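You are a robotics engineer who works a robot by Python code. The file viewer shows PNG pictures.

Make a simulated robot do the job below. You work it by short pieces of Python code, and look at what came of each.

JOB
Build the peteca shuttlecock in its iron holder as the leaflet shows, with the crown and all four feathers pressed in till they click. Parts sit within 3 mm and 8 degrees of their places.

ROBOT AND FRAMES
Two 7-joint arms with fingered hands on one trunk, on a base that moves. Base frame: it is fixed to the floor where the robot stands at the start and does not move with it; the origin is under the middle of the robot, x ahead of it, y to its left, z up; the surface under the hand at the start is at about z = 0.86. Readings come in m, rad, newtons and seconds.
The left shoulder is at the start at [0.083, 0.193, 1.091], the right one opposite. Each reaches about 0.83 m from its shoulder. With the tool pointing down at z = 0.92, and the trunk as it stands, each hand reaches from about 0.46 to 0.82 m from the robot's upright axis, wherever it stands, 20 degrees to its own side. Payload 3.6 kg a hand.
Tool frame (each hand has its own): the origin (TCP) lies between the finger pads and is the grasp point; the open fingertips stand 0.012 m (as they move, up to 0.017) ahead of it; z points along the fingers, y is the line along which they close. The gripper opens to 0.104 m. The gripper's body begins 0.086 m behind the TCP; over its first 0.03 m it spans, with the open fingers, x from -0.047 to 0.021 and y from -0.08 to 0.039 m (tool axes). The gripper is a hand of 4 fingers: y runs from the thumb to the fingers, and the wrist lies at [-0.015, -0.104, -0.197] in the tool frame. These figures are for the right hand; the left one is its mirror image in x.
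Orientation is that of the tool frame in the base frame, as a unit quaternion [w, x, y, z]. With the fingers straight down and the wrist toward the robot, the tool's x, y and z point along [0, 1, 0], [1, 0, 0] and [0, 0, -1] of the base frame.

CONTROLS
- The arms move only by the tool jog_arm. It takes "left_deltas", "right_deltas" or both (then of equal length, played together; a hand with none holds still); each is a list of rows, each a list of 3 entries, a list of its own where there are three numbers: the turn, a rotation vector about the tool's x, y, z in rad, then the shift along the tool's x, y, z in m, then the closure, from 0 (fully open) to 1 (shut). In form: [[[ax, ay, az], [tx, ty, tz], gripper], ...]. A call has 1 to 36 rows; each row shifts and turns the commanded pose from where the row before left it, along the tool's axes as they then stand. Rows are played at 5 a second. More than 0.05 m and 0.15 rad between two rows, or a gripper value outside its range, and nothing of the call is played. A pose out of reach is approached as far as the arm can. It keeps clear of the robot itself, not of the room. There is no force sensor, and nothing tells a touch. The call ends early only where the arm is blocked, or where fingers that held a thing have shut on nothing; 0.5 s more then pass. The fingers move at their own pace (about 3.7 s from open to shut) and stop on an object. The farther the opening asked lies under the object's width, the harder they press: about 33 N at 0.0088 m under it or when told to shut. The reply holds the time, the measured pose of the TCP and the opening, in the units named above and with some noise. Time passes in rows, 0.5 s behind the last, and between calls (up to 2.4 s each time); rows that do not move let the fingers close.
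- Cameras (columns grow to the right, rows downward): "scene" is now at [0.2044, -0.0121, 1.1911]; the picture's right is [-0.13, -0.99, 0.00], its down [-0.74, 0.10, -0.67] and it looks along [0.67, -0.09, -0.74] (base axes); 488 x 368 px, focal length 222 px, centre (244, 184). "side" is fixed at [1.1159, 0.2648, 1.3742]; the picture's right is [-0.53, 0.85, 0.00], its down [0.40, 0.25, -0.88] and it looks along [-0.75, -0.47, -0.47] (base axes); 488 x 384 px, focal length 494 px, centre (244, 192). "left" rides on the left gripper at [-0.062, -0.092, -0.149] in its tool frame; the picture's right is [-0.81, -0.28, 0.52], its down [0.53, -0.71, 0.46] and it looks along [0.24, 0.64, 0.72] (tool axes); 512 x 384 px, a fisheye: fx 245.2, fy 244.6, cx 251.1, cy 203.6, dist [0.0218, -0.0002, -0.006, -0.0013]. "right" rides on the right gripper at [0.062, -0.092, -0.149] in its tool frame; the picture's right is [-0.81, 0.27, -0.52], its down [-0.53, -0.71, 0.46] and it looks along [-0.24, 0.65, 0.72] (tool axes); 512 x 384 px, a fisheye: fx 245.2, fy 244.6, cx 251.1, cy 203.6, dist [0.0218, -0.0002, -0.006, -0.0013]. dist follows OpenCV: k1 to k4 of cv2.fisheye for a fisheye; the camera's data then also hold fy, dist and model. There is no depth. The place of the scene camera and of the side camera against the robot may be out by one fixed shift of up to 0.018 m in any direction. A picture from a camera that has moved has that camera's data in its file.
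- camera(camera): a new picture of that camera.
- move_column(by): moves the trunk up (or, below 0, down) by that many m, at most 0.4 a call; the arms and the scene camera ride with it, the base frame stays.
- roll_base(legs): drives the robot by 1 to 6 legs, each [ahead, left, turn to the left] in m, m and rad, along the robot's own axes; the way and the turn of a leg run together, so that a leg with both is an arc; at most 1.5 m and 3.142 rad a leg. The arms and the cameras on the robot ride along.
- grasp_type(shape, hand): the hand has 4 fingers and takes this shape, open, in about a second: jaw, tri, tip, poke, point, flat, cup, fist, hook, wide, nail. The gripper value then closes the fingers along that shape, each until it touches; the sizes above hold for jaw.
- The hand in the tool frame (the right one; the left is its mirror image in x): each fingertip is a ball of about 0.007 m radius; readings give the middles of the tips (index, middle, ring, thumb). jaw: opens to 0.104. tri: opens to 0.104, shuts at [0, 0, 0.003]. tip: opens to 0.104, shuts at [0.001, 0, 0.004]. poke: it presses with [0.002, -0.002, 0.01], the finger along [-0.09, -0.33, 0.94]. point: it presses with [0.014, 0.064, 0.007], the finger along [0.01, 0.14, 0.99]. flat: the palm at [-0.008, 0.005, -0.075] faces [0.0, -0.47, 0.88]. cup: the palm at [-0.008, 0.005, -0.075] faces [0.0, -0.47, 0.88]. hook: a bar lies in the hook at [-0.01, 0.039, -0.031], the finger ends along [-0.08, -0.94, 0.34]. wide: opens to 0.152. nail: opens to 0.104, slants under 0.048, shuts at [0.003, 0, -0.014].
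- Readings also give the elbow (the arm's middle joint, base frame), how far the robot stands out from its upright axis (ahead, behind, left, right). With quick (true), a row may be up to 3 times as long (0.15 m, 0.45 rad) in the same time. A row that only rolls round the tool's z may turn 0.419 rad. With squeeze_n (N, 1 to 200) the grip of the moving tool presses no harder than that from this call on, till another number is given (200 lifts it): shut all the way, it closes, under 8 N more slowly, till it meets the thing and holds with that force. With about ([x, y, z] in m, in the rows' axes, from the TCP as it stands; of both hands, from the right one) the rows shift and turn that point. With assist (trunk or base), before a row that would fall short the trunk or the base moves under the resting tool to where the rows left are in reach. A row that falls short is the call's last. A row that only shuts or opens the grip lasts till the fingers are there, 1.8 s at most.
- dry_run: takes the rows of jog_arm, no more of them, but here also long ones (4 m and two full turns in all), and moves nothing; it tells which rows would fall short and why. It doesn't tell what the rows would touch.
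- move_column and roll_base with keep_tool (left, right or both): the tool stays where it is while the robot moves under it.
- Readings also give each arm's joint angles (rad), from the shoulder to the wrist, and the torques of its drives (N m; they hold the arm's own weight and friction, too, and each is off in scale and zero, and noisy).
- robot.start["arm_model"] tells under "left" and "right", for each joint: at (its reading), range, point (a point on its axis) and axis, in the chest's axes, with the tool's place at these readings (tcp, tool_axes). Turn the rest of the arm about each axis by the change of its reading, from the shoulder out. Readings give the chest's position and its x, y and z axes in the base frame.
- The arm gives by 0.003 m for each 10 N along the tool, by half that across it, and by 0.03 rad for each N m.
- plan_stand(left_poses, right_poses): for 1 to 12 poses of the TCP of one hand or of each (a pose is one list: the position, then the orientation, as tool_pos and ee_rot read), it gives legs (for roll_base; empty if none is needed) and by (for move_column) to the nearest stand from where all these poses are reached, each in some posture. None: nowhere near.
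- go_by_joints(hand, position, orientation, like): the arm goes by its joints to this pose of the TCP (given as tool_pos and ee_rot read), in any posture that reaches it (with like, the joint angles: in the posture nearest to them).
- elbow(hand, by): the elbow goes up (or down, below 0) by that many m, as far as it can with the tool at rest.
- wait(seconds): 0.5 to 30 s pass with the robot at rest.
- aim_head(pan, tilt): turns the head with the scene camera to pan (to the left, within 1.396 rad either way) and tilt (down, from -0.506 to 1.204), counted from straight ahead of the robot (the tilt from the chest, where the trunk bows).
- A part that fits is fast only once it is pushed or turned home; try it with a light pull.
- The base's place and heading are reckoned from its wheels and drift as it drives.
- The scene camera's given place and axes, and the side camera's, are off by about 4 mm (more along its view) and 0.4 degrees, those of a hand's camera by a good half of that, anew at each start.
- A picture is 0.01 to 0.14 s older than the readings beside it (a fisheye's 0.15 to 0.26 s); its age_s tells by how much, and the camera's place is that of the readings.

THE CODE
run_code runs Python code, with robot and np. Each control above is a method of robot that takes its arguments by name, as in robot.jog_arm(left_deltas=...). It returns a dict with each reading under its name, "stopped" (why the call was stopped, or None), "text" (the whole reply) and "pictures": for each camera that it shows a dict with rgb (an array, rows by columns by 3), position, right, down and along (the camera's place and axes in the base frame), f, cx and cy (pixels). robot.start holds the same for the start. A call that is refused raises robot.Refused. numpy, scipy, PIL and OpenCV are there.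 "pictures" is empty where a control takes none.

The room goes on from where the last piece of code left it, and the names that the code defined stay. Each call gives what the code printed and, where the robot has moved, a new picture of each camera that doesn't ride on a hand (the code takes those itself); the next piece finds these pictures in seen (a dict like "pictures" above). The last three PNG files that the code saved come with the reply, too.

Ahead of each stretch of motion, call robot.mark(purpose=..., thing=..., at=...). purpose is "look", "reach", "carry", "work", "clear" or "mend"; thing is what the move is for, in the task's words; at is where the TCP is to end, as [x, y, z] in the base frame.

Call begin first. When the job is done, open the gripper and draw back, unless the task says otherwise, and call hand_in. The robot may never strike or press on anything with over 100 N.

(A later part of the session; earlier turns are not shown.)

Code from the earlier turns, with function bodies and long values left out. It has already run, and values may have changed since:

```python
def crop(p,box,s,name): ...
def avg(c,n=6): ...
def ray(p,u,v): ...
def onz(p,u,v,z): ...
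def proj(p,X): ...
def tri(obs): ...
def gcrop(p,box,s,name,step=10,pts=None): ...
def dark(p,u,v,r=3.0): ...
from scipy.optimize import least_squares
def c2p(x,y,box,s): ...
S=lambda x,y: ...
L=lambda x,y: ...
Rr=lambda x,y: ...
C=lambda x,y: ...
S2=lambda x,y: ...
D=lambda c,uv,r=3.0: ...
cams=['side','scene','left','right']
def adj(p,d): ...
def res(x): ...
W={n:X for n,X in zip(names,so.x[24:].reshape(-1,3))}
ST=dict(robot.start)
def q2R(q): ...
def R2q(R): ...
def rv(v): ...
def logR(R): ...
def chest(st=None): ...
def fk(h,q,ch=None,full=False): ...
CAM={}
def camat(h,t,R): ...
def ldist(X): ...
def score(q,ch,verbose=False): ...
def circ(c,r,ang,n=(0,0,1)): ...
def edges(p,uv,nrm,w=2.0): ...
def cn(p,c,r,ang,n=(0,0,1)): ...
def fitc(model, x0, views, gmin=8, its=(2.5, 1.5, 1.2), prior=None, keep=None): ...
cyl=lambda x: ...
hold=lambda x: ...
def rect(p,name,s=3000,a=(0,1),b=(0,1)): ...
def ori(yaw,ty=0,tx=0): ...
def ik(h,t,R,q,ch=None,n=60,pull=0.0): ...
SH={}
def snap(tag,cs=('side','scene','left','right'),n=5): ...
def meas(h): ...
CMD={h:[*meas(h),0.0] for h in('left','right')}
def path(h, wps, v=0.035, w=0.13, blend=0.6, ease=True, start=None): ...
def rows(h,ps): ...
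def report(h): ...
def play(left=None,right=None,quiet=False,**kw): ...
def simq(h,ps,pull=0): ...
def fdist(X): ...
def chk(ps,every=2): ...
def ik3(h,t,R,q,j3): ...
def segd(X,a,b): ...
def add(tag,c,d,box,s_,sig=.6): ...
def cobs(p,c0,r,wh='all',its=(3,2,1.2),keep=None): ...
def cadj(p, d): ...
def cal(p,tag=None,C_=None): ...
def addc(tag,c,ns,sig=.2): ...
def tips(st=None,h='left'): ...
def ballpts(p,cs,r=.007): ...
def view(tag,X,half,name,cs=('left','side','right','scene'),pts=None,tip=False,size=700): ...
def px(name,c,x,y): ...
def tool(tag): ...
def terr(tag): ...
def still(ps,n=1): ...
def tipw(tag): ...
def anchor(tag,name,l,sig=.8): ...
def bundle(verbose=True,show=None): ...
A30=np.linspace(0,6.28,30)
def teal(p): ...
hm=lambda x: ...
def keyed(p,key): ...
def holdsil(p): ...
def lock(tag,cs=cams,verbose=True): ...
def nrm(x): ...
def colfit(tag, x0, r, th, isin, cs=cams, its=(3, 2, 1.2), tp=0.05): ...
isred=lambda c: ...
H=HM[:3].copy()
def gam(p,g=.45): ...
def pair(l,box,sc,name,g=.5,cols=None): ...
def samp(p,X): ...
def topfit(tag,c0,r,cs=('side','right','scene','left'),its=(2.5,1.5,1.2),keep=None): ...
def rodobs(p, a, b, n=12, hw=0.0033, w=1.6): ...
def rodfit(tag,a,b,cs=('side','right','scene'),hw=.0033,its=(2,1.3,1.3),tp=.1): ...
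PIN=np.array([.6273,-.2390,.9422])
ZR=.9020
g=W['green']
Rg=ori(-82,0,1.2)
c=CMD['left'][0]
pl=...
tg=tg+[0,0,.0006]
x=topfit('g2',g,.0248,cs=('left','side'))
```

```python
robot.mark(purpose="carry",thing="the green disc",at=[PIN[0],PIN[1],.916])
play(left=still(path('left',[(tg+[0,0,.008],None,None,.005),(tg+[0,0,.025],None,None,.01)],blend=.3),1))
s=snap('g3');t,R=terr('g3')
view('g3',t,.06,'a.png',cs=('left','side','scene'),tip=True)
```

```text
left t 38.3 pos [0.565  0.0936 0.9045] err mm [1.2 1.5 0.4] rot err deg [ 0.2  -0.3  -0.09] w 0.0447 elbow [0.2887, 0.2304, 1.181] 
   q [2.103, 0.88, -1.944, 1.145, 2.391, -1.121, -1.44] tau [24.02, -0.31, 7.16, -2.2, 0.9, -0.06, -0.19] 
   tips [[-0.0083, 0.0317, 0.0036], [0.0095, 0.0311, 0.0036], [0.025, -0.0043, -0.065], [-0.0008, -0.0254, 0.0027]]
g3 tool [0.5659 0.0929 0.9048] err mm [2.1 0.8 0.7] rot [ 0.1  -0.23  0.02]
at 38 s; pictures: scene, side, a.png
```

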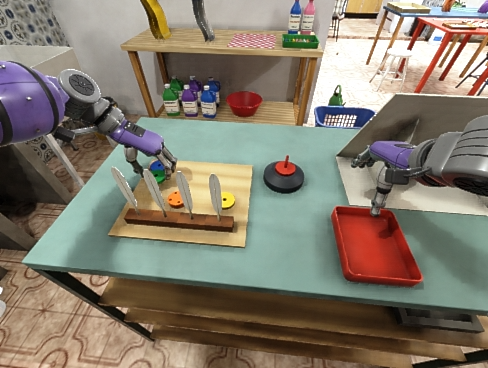

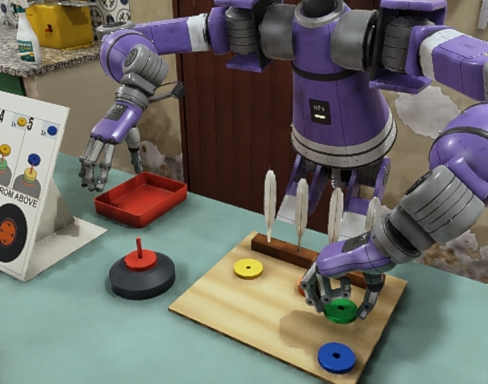

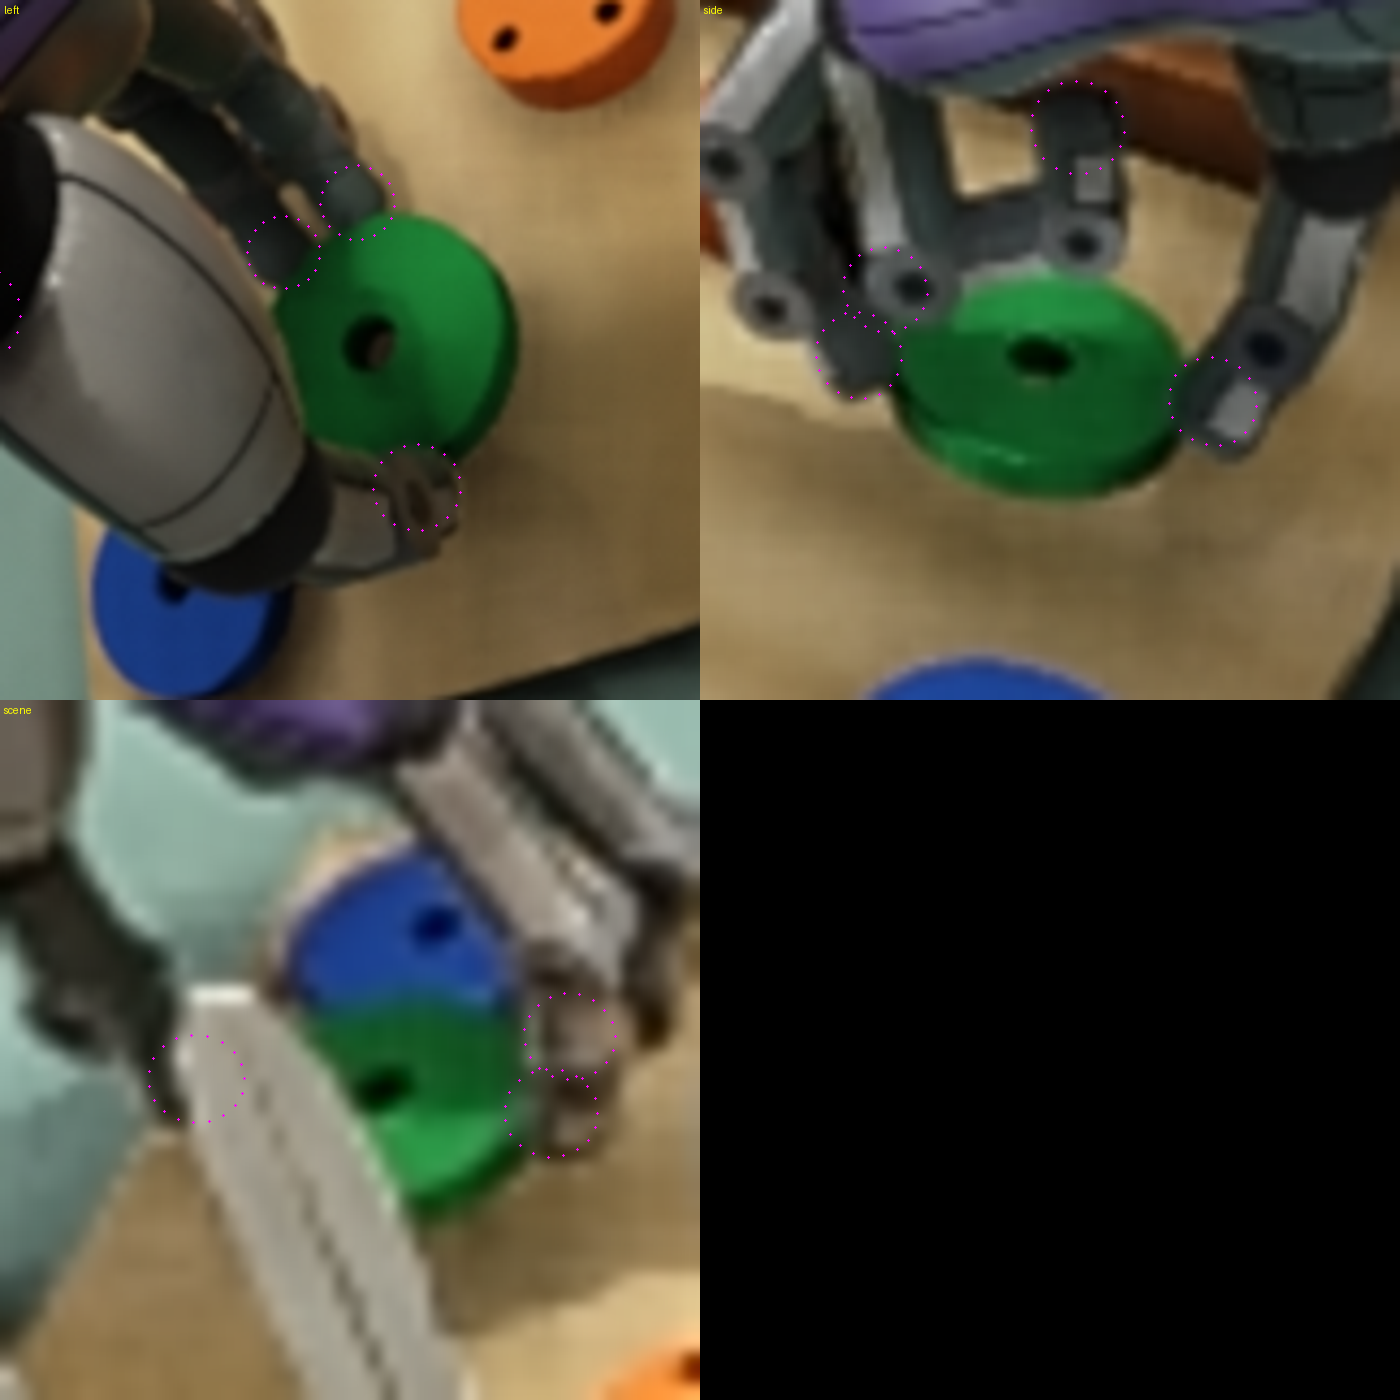

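```python
X,e=tri([(cal(SH['g3'][c],'g3'),*px('a.png',c,*xy)) for c,xy in dict(left=(370,343),side=(1039,357),scene=(386,1088)).items()]);print(X,e,R.T@(X-t))
isg=lambda c:(c[:,1]>2*c[:,0])&(c[:,1]>1.6*c[:,2])&(c[:,1]>12)
mm=colfit('g3',X,.0248,.008,isg,cs=('left','side','scene'));print(R.T@(mm[0][0]-t),R.T@mm[0][2])
off=R.T@(X-t)
RH=ori(-75,0,1.2);tg=PIN+[0,0,.0135]-RH@off;c=CMD['left'][0]
pl=path('left',[(c+[.004,-.015,.055],None,None,.025),(tg+[0,.015,.02],RH,None,.038),(tg,None,None,.012)]);chk(pl,4)
play(left=still(pl,2))
s=snap('g4');t,R=terr('g4');lock('g4')
mm=colfit('g4',t+R@off,.0248,.008,isg)
view('g4',PIN,.045,'a.png',pts=np.concatenate([circ(c_,r,A30,n) for c_,r,n in mm]+[circ(mm[0][0],.0046,A30[::3]),[PIN]]))
```

```text
[0.5641 0.0898 0.9005] [array([ 0.4, -0.3]), array([-0.2,  0.2]), array([-0.2, -0.1])] [-0.0023  0.0029  0.0042]
top [0.5638 0.09   0.9003] bottom [0.5637 0.0898 0.8923] tilt deg [0.6 1.7] dr -0.53 res 0.19 [('left', 0, 19), ('left', 1, 20), ('side', 0, 14), ('side', 1, 30), ('scene', 0, 19), ('scene', 1, 4)]
[-0.0025  0.0027  0.0044] [ 0.019  -0.0496 -0.9986]
0 [0.5642 0.0907 0.9091] 1.0 [ 2.11  0.88 -1.94  1.15  2.39 -1.13 -1.43] 0.0 feath: hand 0.097 cam 0.084 arm 0.144 leaf 0.427
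4 [0.5792 0.0216 0.963 ] 1.0 [ 2.23  0.79 -1.95  1.24  2.37 -1.09 -1.2 ] 0.0 feath: hand 0.094 cam 0.096 arm 0.158 leaf 0.353
8 [ 0.6083 -0.1208  0.973 ] 1.0 [ 2.24  0.47 -1.96  1.16  2.35 -0.93 -0.93] 0.0 feath: hand 0.121 cam 0.119 arm 0.166 leaf 0.208
12 [ 0.6287 -0.2287  0.969 ] 1.0 [ 2.19  0.16 -1.95  0.9   2.36 -0.91 -0.82] 0.0 feath: hand 0.152 cam 0.141 arm 0.163 leaf 0.101
14 [ 0.6288 -0.2357  0.9599] 1.0 [ 2.17  0.14 -1.96  0.89  2.36 -0.89 -0.82] 0.0 feath: hand 0.153 cam 0.139 arm 0.156 leaf 0.097
15 every row is in reach
left t 41.8 pos [ 0.6295 -0.2365  0.9588] err mm [ 0.7 -0.8 -1.1] rot err deg [ 0.19 -0.02 -0.05] w 0.0447 elbow [0.3794, 0.0176, 1.2054] 
   q [2.169, 0.127, -1.957, 0.867, 2.36, -0.901, -0.827] tau [28.93, 1.67, 6.49, -2.86, 0.54, 0.46, -0.12] 
   tips [[-0.0083, 0.0317, 0.0036], [0.0095, 0.0311, 0.0036], [0.025, -0.0043, -0.065], [-0.0008, -0.0269, 0.0022]]
g4 tool [ 0.6292 -0.2371  0.9587] err mm [ 0.4 -1.4 -1.2] rot [0.16 0.19 0.13]
lock side [ 0.15 -0.05] 72 0.07; lock scene [-0.05 -0.41] 73 0.07; lock left [-0.89  0.27] 36 0.24; lock right [ 0.04 -1.31] 66 0.18; 
top [ 0.6295 -0.2404  0.9539] bottom [ 0.6294 -0.2406  0.9459] tilt deg [0.8 1. ] dr -0.25 res 0.19 [('side', 0, 29), ('side', 1, 25), ('scene', 0, 36), ('scene', 1, 29), ('left', 0, 19), ('left', 1, 13), ('right', 0, 32), ('right', 1, 30)]
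at 42 s; pictures: scene, side, a.png
```

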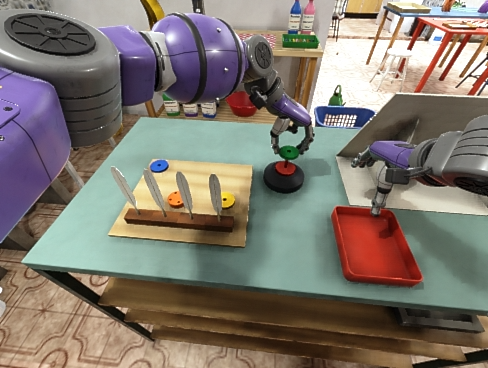

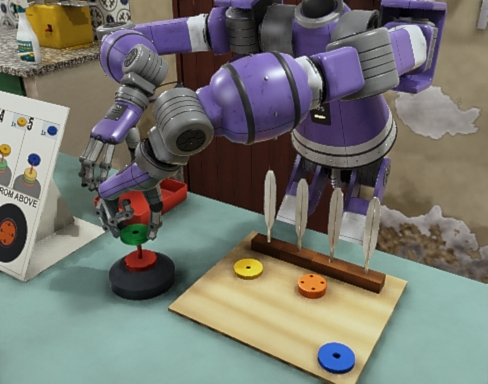

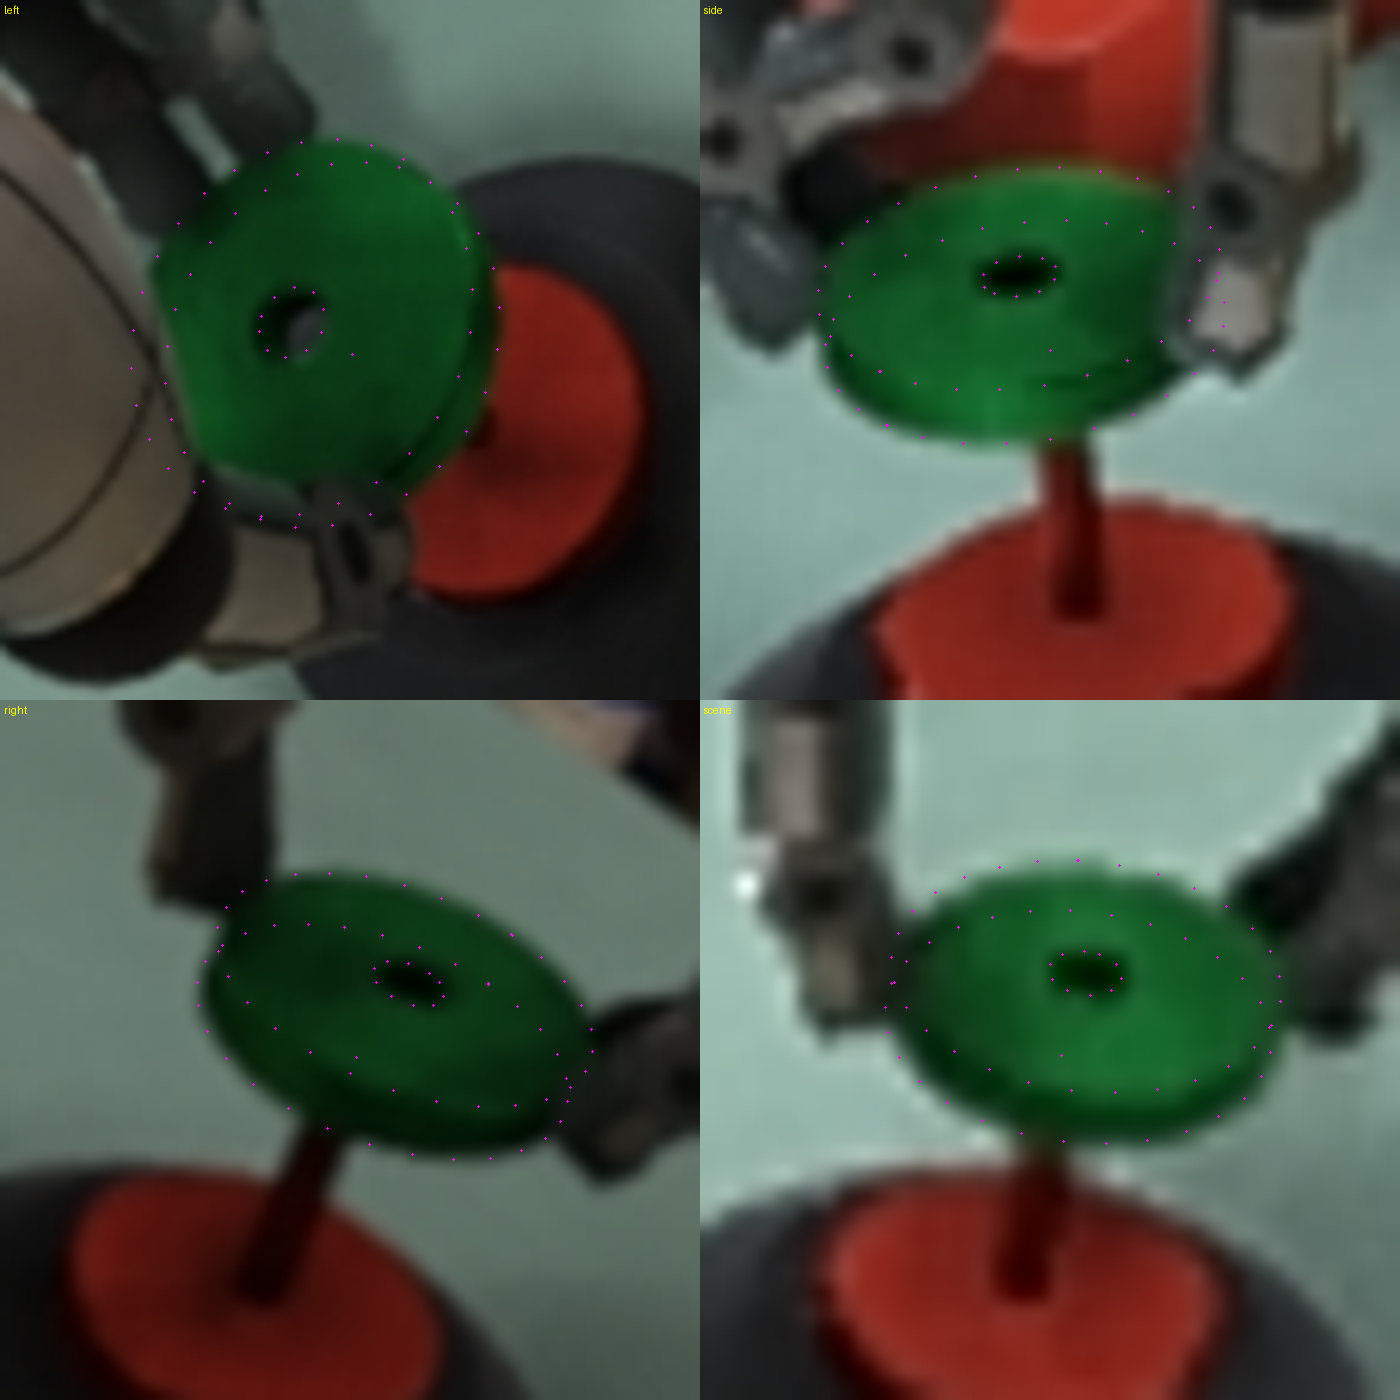

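```python
print(R.T@(mm[0][0]-t))
d=PIN-mm[1][0];d[2]=0;c=CMD['left'][0]+d;dz=(ZR+.0008)-mm[1][0][2]
pl=[(c,RH,1.0)]+path('left',[(c+[0,0,-.012],None,None,.004),(c+[0,0,dz],None,None,.008)],blend=.4,start=(c,RH,1.0))
play(left=still(pl,1))
s=snap('g5');t,R=terr('g5');lock('g5')
x=topfit('g5',[*PIN[:2],ZR+.009],.0248)
view('g5',PIN-[0,0,.02],.045,'a.png',pts=circ(x[:3],x[5],A30,nrm(x[3:5])),size=560)
```

```text
[-0.0005  0.0034  0.0047]
left t 44.1 pos [ 0.6273 -0.2357  0.918 ] err mm [ 0.7 -1.6  1.2] rot err deg [ 0.19 -0.02 -0.05] w 0.0439 elbow [0.3819, 0.0235, 1.1828] 
   q [2.093, 0.14, -1.946, 0.876, 2.316, -0.845, -0.846] tau [28.44, 0.3, 6.33, -2.34, 0.46, 0.24, -0.08] 
   tips [[-0.0083, 0.0317, 0.0036], [0.0095, 0.0311, 0.0036], [0.025, -0.0043, -0.065], [-0.0008, -0.0269, 0.0022]]
g5 tool [ 0.6273 -0.2344  0.9178] err mm [ 0.6 -0.3  1. ] rot [0.12 0.   0.18]
lock side [ 0.15 -0.04] 70 0.07; lock scene [-0.09 -0.44] 69 0.08; lock left [ 0.42 -0.37] 34 0.16; lock right [ 0.35 -1.1 ] 61 0.17; 
top [ 0.627  -0.2381  0.9123] tilt [-0.4 -0. ] r 0.0249 res 0.32
at 44 s; pictures: scene, side, a.png
```

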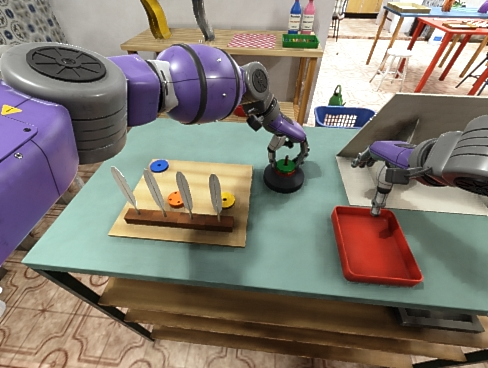

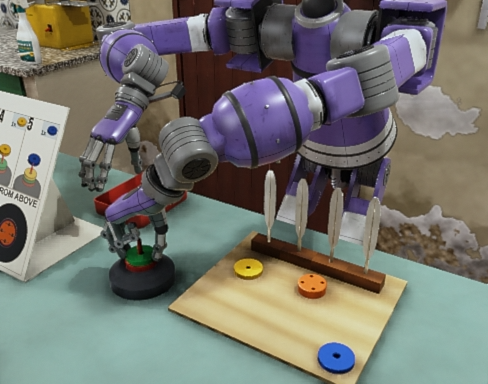

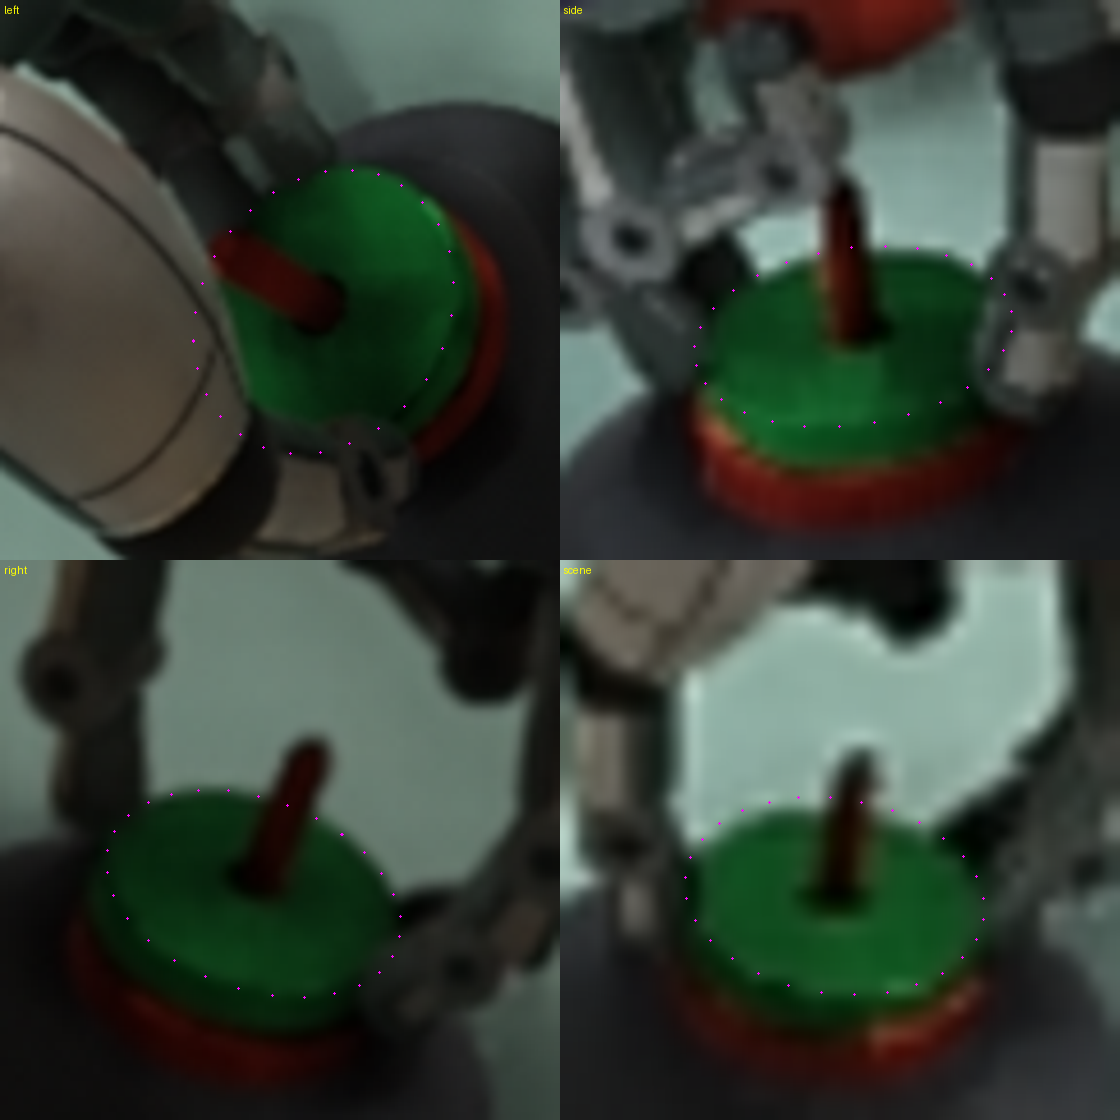

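```python
hpl=np.array([[sx*x,y,z] for sx in(-1,1.6) for x,y,z in[(.016,.05,0),(.019,.06,-.025),(.02,.045,-.07),(.02,.03,-.095),(.01,-.052,0),(.012,-.062,-.02),(.024,-.066,-.06),(.021,-.08,-.1)]]+[[0,-.11,-.15],[-.035,-.07,-.15]])
c=CMD['left'][0]+[0,-.0005,-.001];g=W['yellow'];tg=np.array([g[0],g[1],.8795]);Rg=ori(-118,0,.8)
rel=[(c,RH,.5),(c,RH,.43),(c+[0,0,.003],RH,.38)]
pl=rel+path('left',[(c+[0,0,.058],None,.36,.02),(tg+[.03,-.01,.09],Rg,.34,.035),(tg+[0,0,.03],None,.34,.025),(tg+[0,0,.012],None,.34,.018),(tg,None,.34,.008)],start=rel[-1]);chk(pl,2)
```

```text
0 [ 0.6266 -0.2346  0.9158] 0.5 [ 2.09  0.14 -1.95  0.87  2.32 -0.84 -0.85] 0.0 feath: hand 0.150 cam 0.118 arm 0.122 leaf 0.112
2 [ 0.6266 -0.2346  0.9188] 0.38 [ 2.09  0.14 -1.94  0.88  2.32 -0.85 -0.85] 0.0 feath: hand 0.150 cam 0.119 arm 0.125 leaf 0.111
4 [ 0.6266 -0.2346  0.9386] 0.37 [ 2.13  0.15 -1.94  0.89  2.32 -0.87 -0.83] 0.0 feath: hand 0.151 cam 0.126 arm 0.139 leaf 0.110
6 [ 0.6223 -0.2267  0.9707] 0.36 [ 2.18  0.18 -1.92  0.92  2.34 -0.94 -0.85] 0.0 feath: hand 0.150 cam 0.138 arm 0.162 leaf 0.113
8 [ 0.5987 -0.1845  0.9722] 0.35 [ 2.17  0.29 -1.86  0.99  2.37 -1.09 -1.11] 0.0 feath: hand 0.128 cam 0.126 arm 0.160 leaf 0.153
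10 [ 0.5734 -0.1389  0.9707] 0.35 [ 2.15  0.38 -1.82  1.03  2.38 -1.27 -1.37] 0.0 feath: hand 0.118 cam 0.124 arm 0.156 leaf 0.202
12 [ 0.5495 -0.1031  0.9598] 0.34 [ 2.13  0.46 -1.81  1.1   2.37 -1.37 -1.55] 0.0 feath: hand 0.069 cam 0.115 arm 0.147 leaf 0.248
14 [ 0.5284 -0.0943  0.9186] 0.34 [ 2.08  0.53 -1.84  1.22  2.34 -1.28 -1.56] 0.0 feath: hand 0.046 cam 0.075 arm 0.117 leaf 0.271
16 [ 0.5231 -0.0925  0.8878] 0.34 [ 2.03  0.53 -1.86  1.23  2.32 -1.23 -1.59] 0.0 feath: hand 0.041 cam 0.061 arm 0.094 leaf 0.282
18 [ 0.5231 -0.0925  0.8795] 0.34 [ 2.01  0.53 -1.86  1.22  2.32 -1.22 -1.6 ] 0.0 feath: hand 0.041 cam 0.061 arm 0.087 leaf 0.284
19 every row is in reach
at 44 s; pictures: scene, side
```

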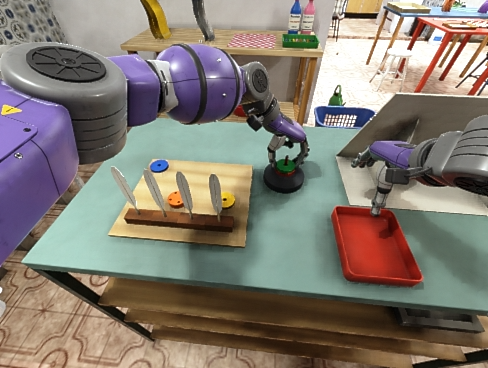

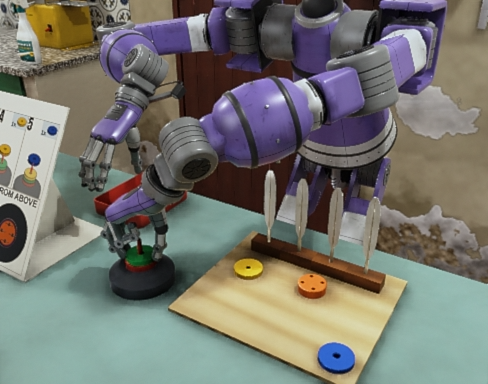

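```python
def armclear(q):
    t,R,pts,axs=fk('left',q,full=True)
    return min(fdist(pts[5]+axs[4]*.11)-.062,fdist(np.linspace(pts[4],pts[5],12))-.048,fdist(np.linspace(pts[3],pts[4],6))-.06)
def chk(ps,every=99):
    o=simq('left',ps);mh=min(fdist(hpl@R.T+t) for t,R,g in ps);mc=min(fdist(R@CAM['left']['position']+t) for t,R,g in ps);ma=min(armclear(q) for q,e,pts in o)
    txt=robot.dry_run(left_deltas=rows('left',ps))['text'].split('\n')[0]
    print(len(ps),'rows; rack feathers: hand %.3f cam %.3f arm %.3f'%(mh,mc,ma),'leaf %.3f'%min(ldist(hpl@R.T+t).min() for t,R,g in ps),np.round(o[-1][0],2),txt)
    assert 'every row' in txt
    return mh,mc,ma
def release(c,R,ztop,thing):
    robot.mark(purpose="clear",thing=thing,at=[c[0],c[1],ztop])
    rel=[(c,R,.5),(c,R,.43),(c+[0,0,.003],R,.38)]
    play(left=rel+path('left',[([c[0],c[1],ztop],None,.36,.02)],start=rel[-1],blend=.3),quiet=True)
release(c,RH,.962,"the green disc")
robot.mark(purpose="reach",thing="the yellow disc",at=tg.tolist())
pl=path('left',[(CMD['left'][0]+[-.01,.02,.01],None,.36,.03),(tg+[.03,-.01,.085],Rg,.34,.035),(tg+[0,0,.03],None,.34,.025),(tg+[0,0,.012],None,.34,.018),(tg,None,.34,.008)])
m=chk(pl);assert m[2]>.015
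play(left=still(pl,1))
s=snap('y1');t,R=terr('y1');print(armclear(ST['left_joint angles']))
view('y1',g+[0,0,.005],.06,'a.png',tip=True,pts=circ(g,.025,A30),size=560)
lock('y1',('side','right','scene'));x=topfit('y1',[*PIN[:2],ZR+.009],.0248,cs=('side','right','scene'))
```

```text
14 rows; rack feathers: hand 0.041 cam 0.061 arm 0.032 leaf 0.110 [ 2.02  0.53 -1.87  1.22  2.32 -1.22 -1.6 ] every row is in reach
left t 49.7 pos [ 0.5238 -0.0938  0.881 ] err mm [ 0.7 -1.3  1.5] rot err deg [ 0.02 -0.04  0.09] w 0.0684 elbow [0.3508, 0.1384, 1.1598] 
   q [2.014, 0.525, -1.869, 1.21, 2.325, -1.22, -1.607] tau [24.01, 0.67, 7.02, -1.8, 0.48, 0.01, -0.18] 
   tips [[-0.0079, 0.0416, 0.0042], [0.0091, 0.0409, 0.0035], [0.0252, -0.0073, -0.0557], [0.0003, -0.0418, 0.003]]
y1 tool [ 0.5243 -0.0931  0.881 ] err mm [ 1.2 -0.6  1.5] rot [-0.04  0.06  0.13]
0.032729859548515
lock side [0.21 0.1 ] 74 0.07; lock right [ 0.34 -0.87] 72 0.18; lock scene [-0.08 -0.36] 73 0.07; 
top [ 0.6261 -0.2378  0.911 ] tilt [-0.6 -0.4] r 0.0247 res 0.15
at 50 s; pictures: scene, side, a.png
```

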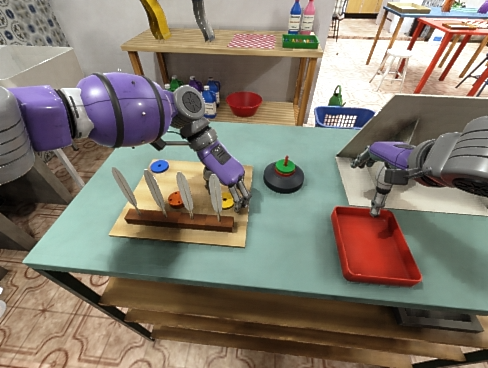

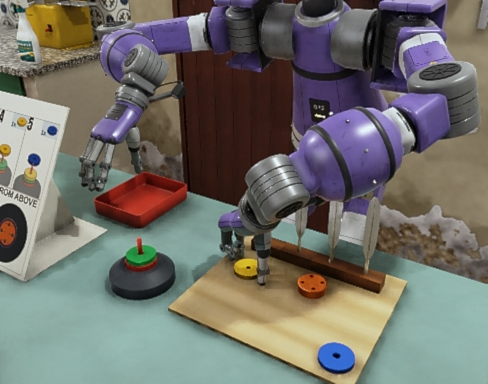

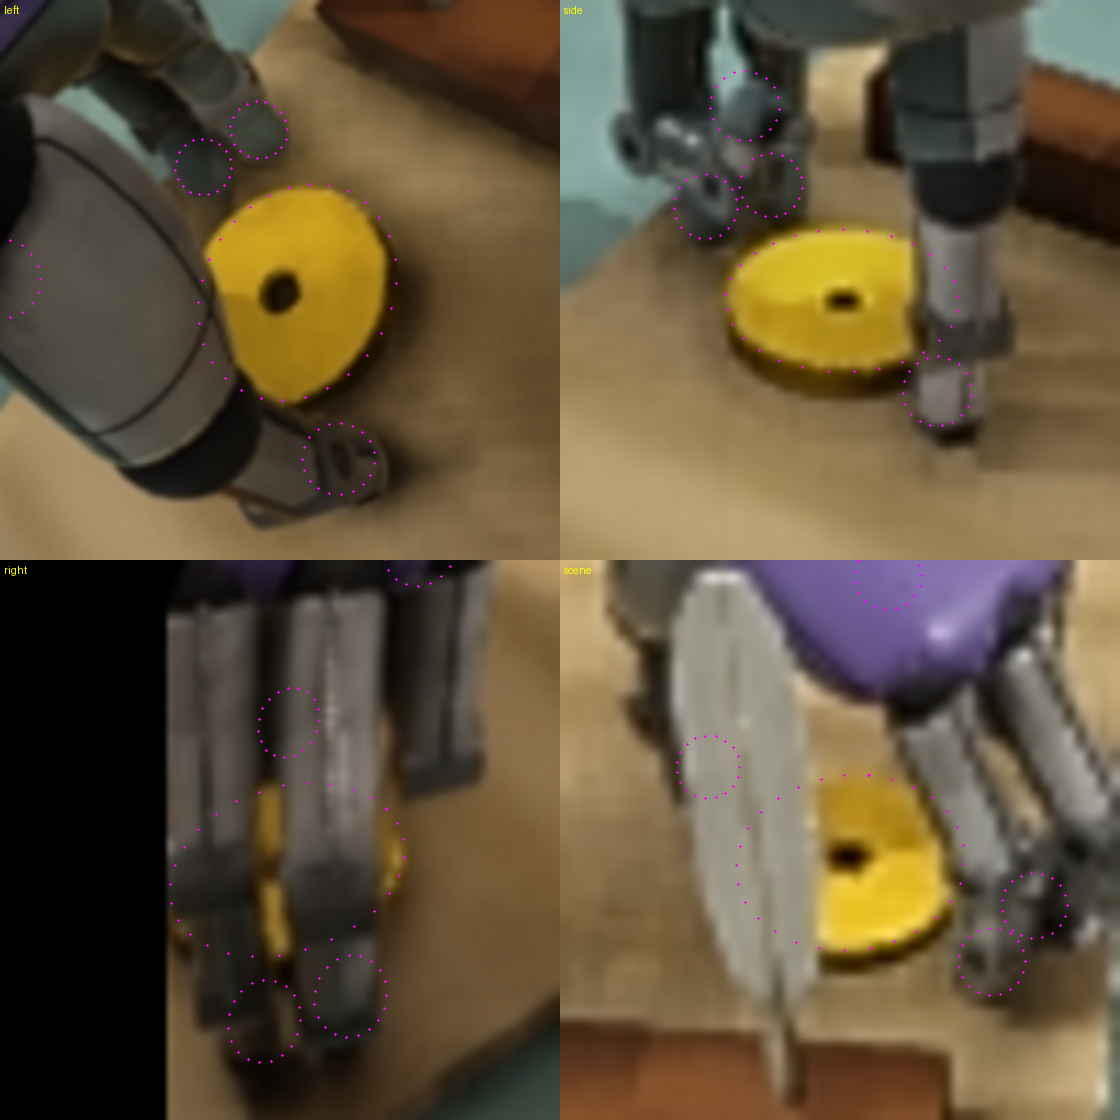

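```python
a,b=rodfit('y1',[*PIN[:2],.916],[*PIN[:2],.937])
tg=tg+[-.0005,.0003,.0004]
play(left=[(tg,Rg,.42),(tg,Rg,.47),(tg,Rg,1.0),(tg,Rg,1.0)],squeeze_n=12)
def tipoff(z):
    f=np.array(ST['left_fingertips']);return np.array([(f[0,0]+f[1,0])/4+f[3,0]/2-.0004,((f[0,1]+f[1,1])/2+f[3,1])/2+.0008,z])
assert .041<ST['left_grip_width']<.05
s=snap('y2',('left','side'));t,R=terr('y2');view('y2',t,.05,'b.png',cs=('left','side'),size=500)
robot.mark(purpose="carry",thing="the yellow disc",at=[PIN[0],PIN[1],.925])
off=tipoff(.0047);RH=ori(-75,0,1.0);c=CMD['left'][0];tg=PIN+[0,0,.0145]-RH@off
pl=path('left',[(c+[0,0,.008],None,None,.005),(c+[.002,0,.03],None,None,.015),(c+[.03,-.015,.085],None,None,.028),(tg+[-.008,.012,.018],RH,None,.035),(tg,None,None,.012)]);m=chk(pl)
play(left=still(pl,2))
s=snap('y4');t,R=terr('y4');lock('y4')
isy=lambda c:(c[:,0]>2.5*c[:,2])&(c[:,1]>.5*c[:,0])&(c[:,0]>15)
mm=colfit('y4',t+R@off,.0248,.008,isy)
view('y4',PIN,.045,'a.png',pts=np.concatenate([circ(c_,r,A30,n) for c_,r,n in mm]+[circ(mm[0][0],.0046,A30[::3]),[PIN]]))
```

```text
rod [ 0.6261 -0.2384  0.916 ] [ 0.626  -0.2386  0.937 ] tilt [-0.3 -0.4] [('side', 16, np.float64(7.3), np.float64(0.05)), ('right', 16, np.float64(7.1), np.float64(0.09)), ('scene', 16, np.float64(6.9), np.float64(-0.15))]
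left t 51.9 pos [ 0.5236 -0.0933  0.881 ] err mm [ 1.  -1.1  1.1] rot err deg [0.07 0.18 0.23] w 0.0441 elbow [0.3496, 0.1396, 1.1633] 
   q [2.014, 0.527, -1.869, 1.213, 2.325, -1.218, -1.606] tau [25.12, 1.5, 6.49, -1.41, 0.16, -0.12, -0.12] 
   tips [[-0.0081, 0.0307, 0.0044], [0.009, 0.0299, 0.0041], [0.0248, -0.007, -0.0627], [0.0, -0.0278, 0.0035]]
y2 tool [ 0.524  -0.0926  0.8809] err mm [ 1.4 -0.4  1. ] rot [0.   0.11 0.23]
16 rows; rack feathers: hand 0.040 cam 0.060 arm 0.033 leaf 0.103 [ 2.16  0.14 -1.94  0.89  2.34 -0.89 -0.81] every row is in reach
left t 55.6 pos [ 0.6271 -0.2358  0.9606] err mm [ 0.1  1.3 -0.8] rot err deg [ 0.19 -0.22 -0.06] w 0.0434 elbow [0.3804, 0.0252, 1.2064] 
   q [2.166, 0.148, -1.929, 0.902, 2.321, -0.894, -0.805] tau [29.46, 1.69, 6.62, -2.59, 0.5, 0.48, -0.14] 
   tips [[-0.0088, 0.0296, 0.0039], [0.0089, 0.0285, 0.0035], [0.0259, -0.0046, -0.0656], [-0.0005, -0.0284, 0.0034]]
y4 tool [ 0.628  -0.2362  0.9585] err mm [ 1.   0.9 -3. ] rot [ 0.18 -0.06  0.05]
lock side [ 0.12 -0.04] 72 0.07; lock scene [-0.07 -0.52] 73 0.07; lock left [ 0.12 -2.19] 35 0.14; lock right [ 0.24 -1.12] 67 0.18; 
top [ 0.6255 -0.2391  0.9556] bottom [ 0.6253 -0.2392  0.9476] tilt deg [1.5 1.1] dr -0.04 res 0.18 [('side', 0, 32), ('side', 1, 25), ('scene', 0, 34), ('scene', 1, 30), ('left', 0, 19), ('left', 1, 19), ('right', 0, 33), ('right', 1, 29)]
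at 56 s; pictures: scene, side, b.png, a.png
```

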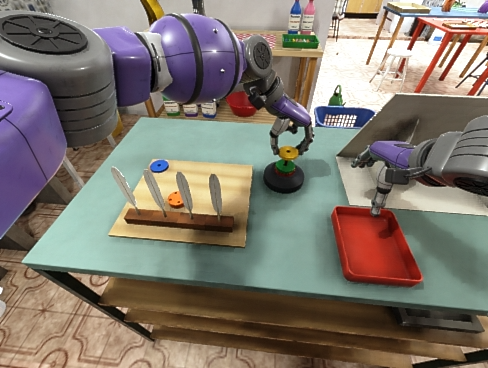

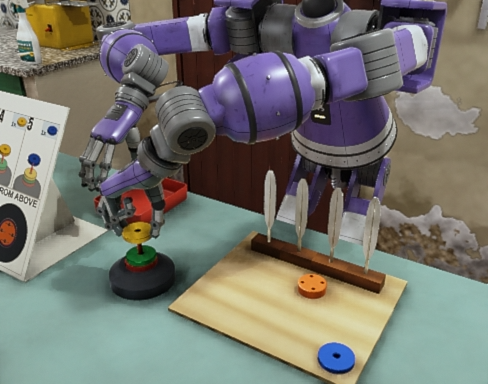

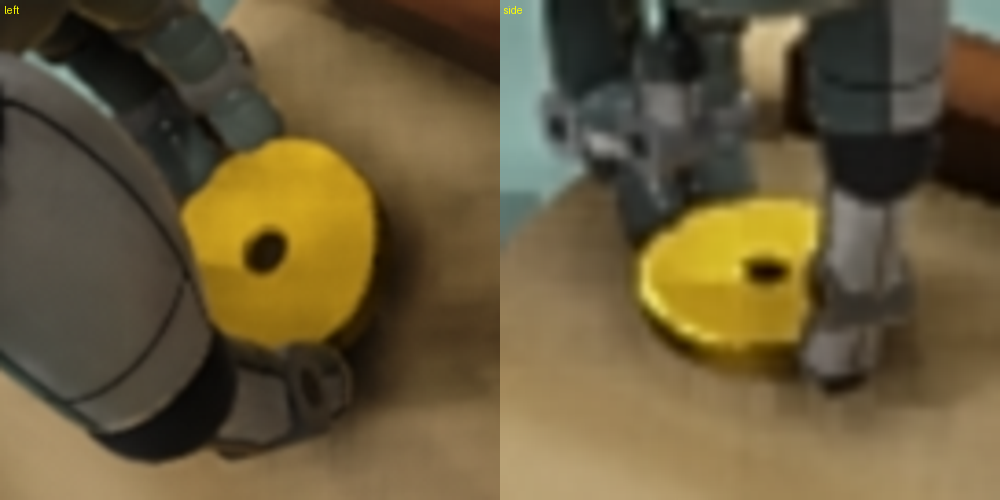

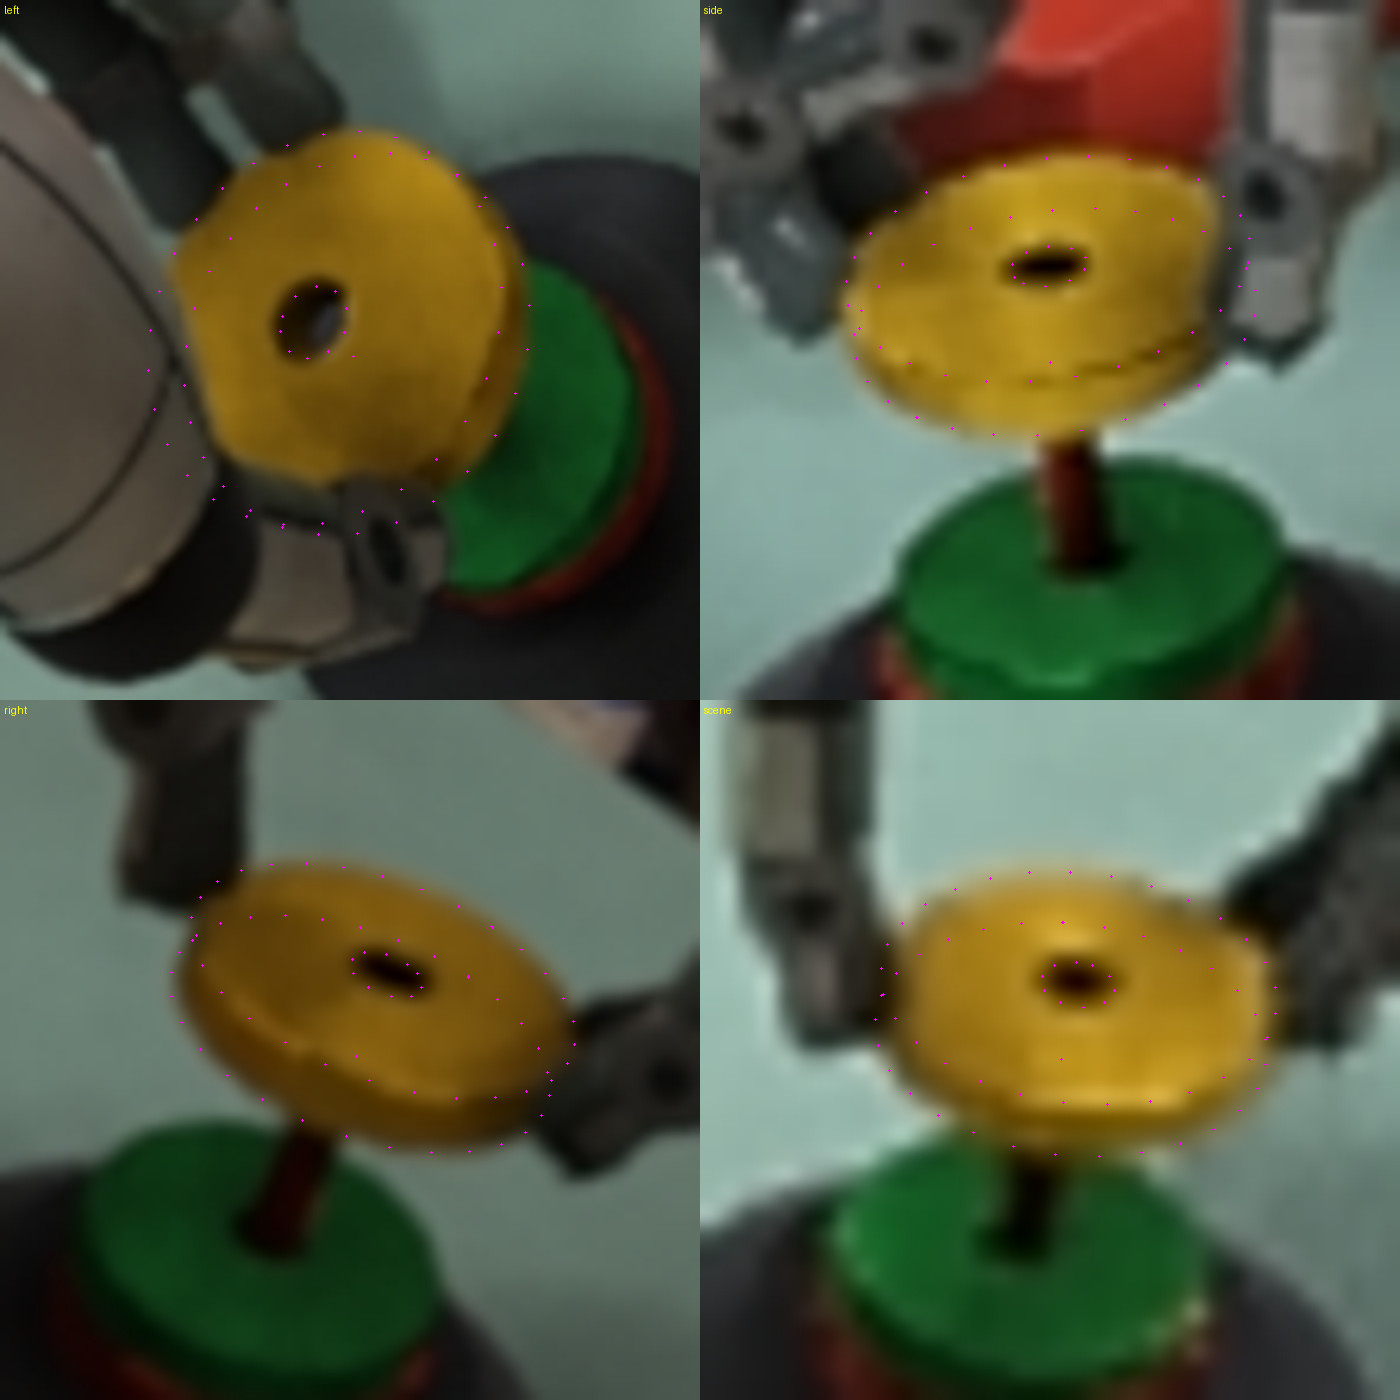

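```python
rodfit('s11',[*PIN[:2],.916],[*PIN[:2],.937]);rodfit('y4',[.6263,-.2386,.914],[.6263,-.2386,.926],tp=.01)
PIN[:2]=[.6263,-.2386]
d=PIN-mm[1][0];d[2]=0;c=CMD['left'][0]+d+[.0003,-.0003,0];dz=(.911+.0005)-mm[1][0][2]
pl=[(c,RH,1.0)]+path('left',[(c+[0,0,-.012],None,None,.004),(c+[0,0,dz],None,None,.008)],blend=.4,start=(c,RH,1.0))
play(left=still(pl,1))
s=snap('y5');t,R=terr('y5');lock('y5')
x=topfit('y5',[*PIN[:2],.920],.0248)
view('y5',PIN-[0,0,.02],.045,'a.png',pts=circ(x[:3],x[5],A30,nrm(x[3:5])),size=500)
```

```text
rod [ 0.6263 -0.2395  0.916 ] [ 0.6268 -0.2395  0.937 ] tilt [ 1.3 -0. ] [('side', 16, np.float64(7.6), np.float64(0.05)), ('right', 16, np.float64(7.1), np.float64(0.05)), ('scene', 15, np.float64(7.6), np.float64(-0.07))]
rod [ 0.6259 -0.2382  0.914 ] [ 0.6259 -0.2383  0.926 ] tilt [ 0.1 -0.4] [('side', 16, np.float64(7.3), np.float64(0.05)), ('right', 16, np.float64(7.1), np.float64(0.05)), ('scene', 16, np.float64(7.1), np.float64(-0.01))]
left t 57.7 pos [ 0.6283 -0.2387  0.9259] err mm [ 0.  -2.   0.6] rot err deg [ 0.19 -0.22 -0.06] w 0.0432 elbow [0.3809, 0.0182, 1.1863] 
   q [2.101, 0.126, -1.948, 0.855, 2.332, -0.857, -0.855] tau [28.9, 0.44, 6.46, -2.6, 0.5, 0.38, -0.11] 
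   tips [[-0.0088, 0.0296, 0.0039], [0.0083, 0.0292, 0.0029], [0.0259, -0.0046, -0.0656], [-0.0014, -0.0289, 0.0025]]
y5 tool [ 0.6294 -0.2377  0.9274] err mm [ 1.2 -1.   2. ] rot [ 0.01 -0.04 -0.12]
lock side [ 0.13 -0.07] 73 0.07; lock scene [ 0.05 -0.43] 71 0.07; lock left [0.71 0.75] 36 0.19; lock right [ 0.34 -1.08] 64 0.17; 
top [ 0.6284 -0.2382  0.9212] tilt [-0.5  3.4] r 0.0246 res 0.33
at 58 s; pictures: scene, side, a.png
```

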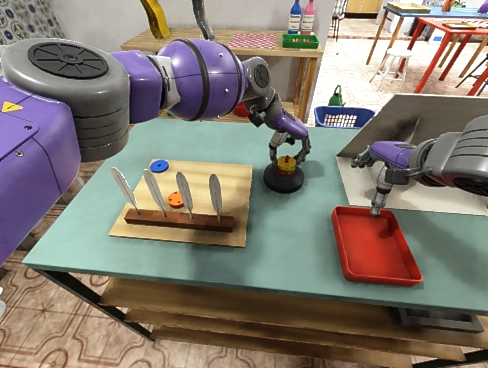

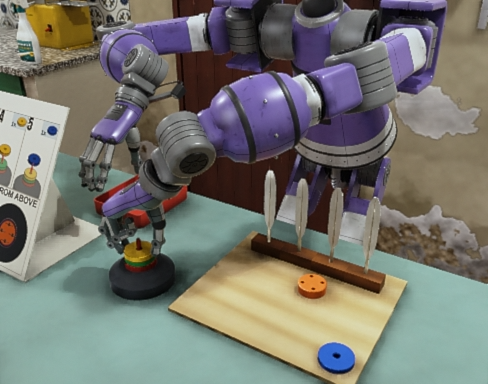

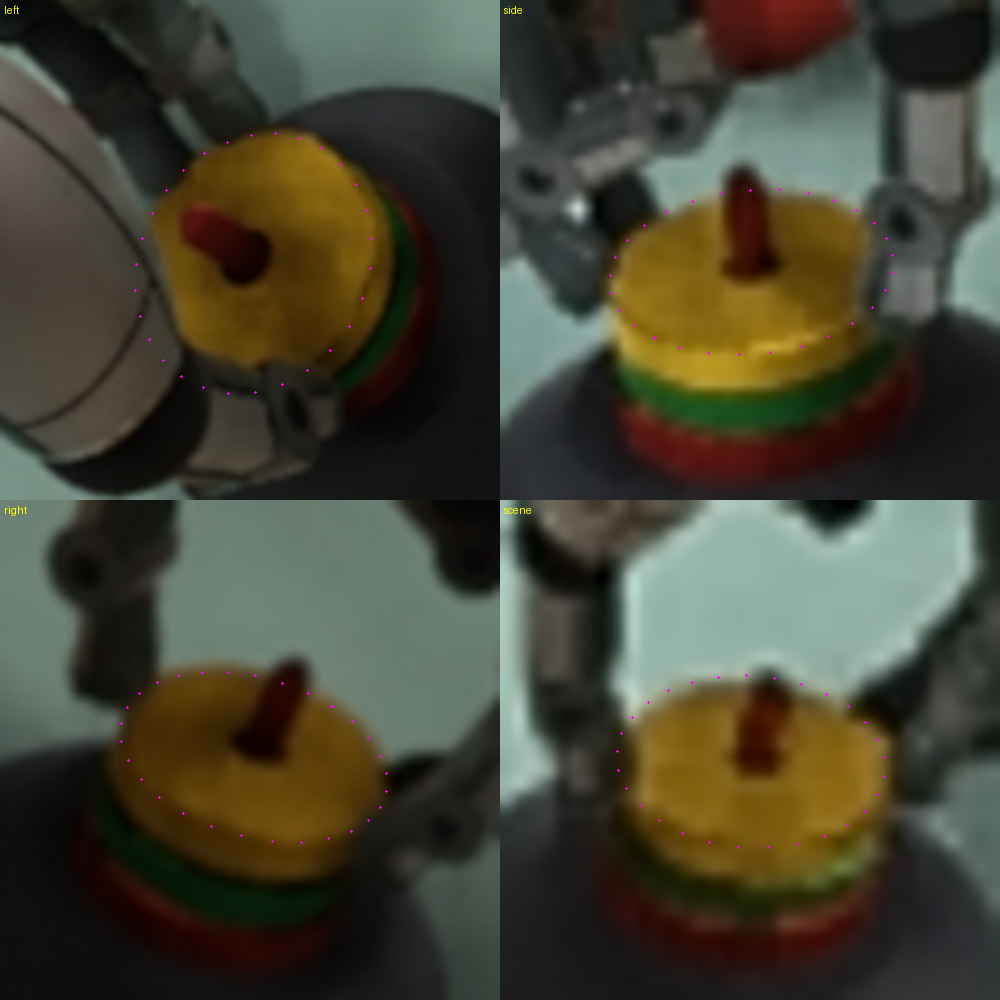

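```python
release(CMD['left'][0]+[-.0003,0,-.001],RH,.962,"the yellow disc")
g=W['blue'];tg=np.array([g[0]-.0008,g[1],.8798]);Rg=ori(-50,0,.8)
robot.mark(purpose="reach",thing="the blue disc",at=tg.tolist())
pl=path('left',[(CMD['left'][0]+[0,.02,.01],None,.36,.03),(tg+[0,-.03,.075],Rg,.36,.042),(tg+[0,0,.015],None,.36,.025),(tg,None,.36,.008)])
m=chk(pl);assert m[2]>.015 and m[1]>.045
play(left=still(pl,1))
s=snap('b1');t,R=terr('b1')
view('b1',g+[0,0,.005],.06,'a.png',tip=True,pts=circ(g,.025,A30),size=500)
lock('b1',('side','right','scene'));x=topfit('b1',[*PIN[:2],.920],.0248,cs=('side','right','scene'));a,b=rodfit('b1',[*PIN[:2],.925],[*PIN[:2],.937],tp=.01)
```

```text
15 rows; rack feathers: hand 0.114 cam 0.082 arm 0.081 leaf 0.107 [ 2.05  0.82 -1.98  1.04  2.35 -0.8  -1.01] every row is in reach
left t 63.2 pos [0.6276 0.1112 0.8807] err mm [ 0.3 -1.2  0.9] rot err deg [-0.11 -0.21 -0.23] w 0.0672 elbow [0.2982, 0.2174, 1.1725] 
   q [2.07, 0.82, -2.009, 1.035, 2.381, -0.794, -1.028] tau [22.99, 0.84, 6.34, -1.72, 0.31, 0.15, -0.1] 
   tips [[-0.0099, 0.0397, 0.0039], [0.0081, 0.0394, 0.0037], [0.0248, -0.0072, -0.0548], [0.0001, -0.0405, 0.0029]]
b1 tool [0.6279 0.1119 0.8797] err mm [ 0.6 -0.6 -0.1] rot [-0.11 -0.21 -0.23]
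lock side [0.2  0.11] 74 0.07; lock right [ 0.41 -1.02] 73 0.16; lock scene [-0.02 -0.33] 74 0.07; 
top [ 0.6279 -0.2383  0.9203] tilt [-0.4 -0.1] r 0.0251 res 0.09
rod [ 0.6273 -0.2391  0.925 ] [ 0.6273 -0.2391  0.937 ] tilt [-0.1 -0.1] [('side', 16, np.float64(7.7), np.float64(0.02)), ('right', 16, np.float64(7.4), np.float64(0.02)), ('scene', 16, np.float64(7.3), np.float64(-0.11))]
at 63 s; pictures: scene, side, a.png
```

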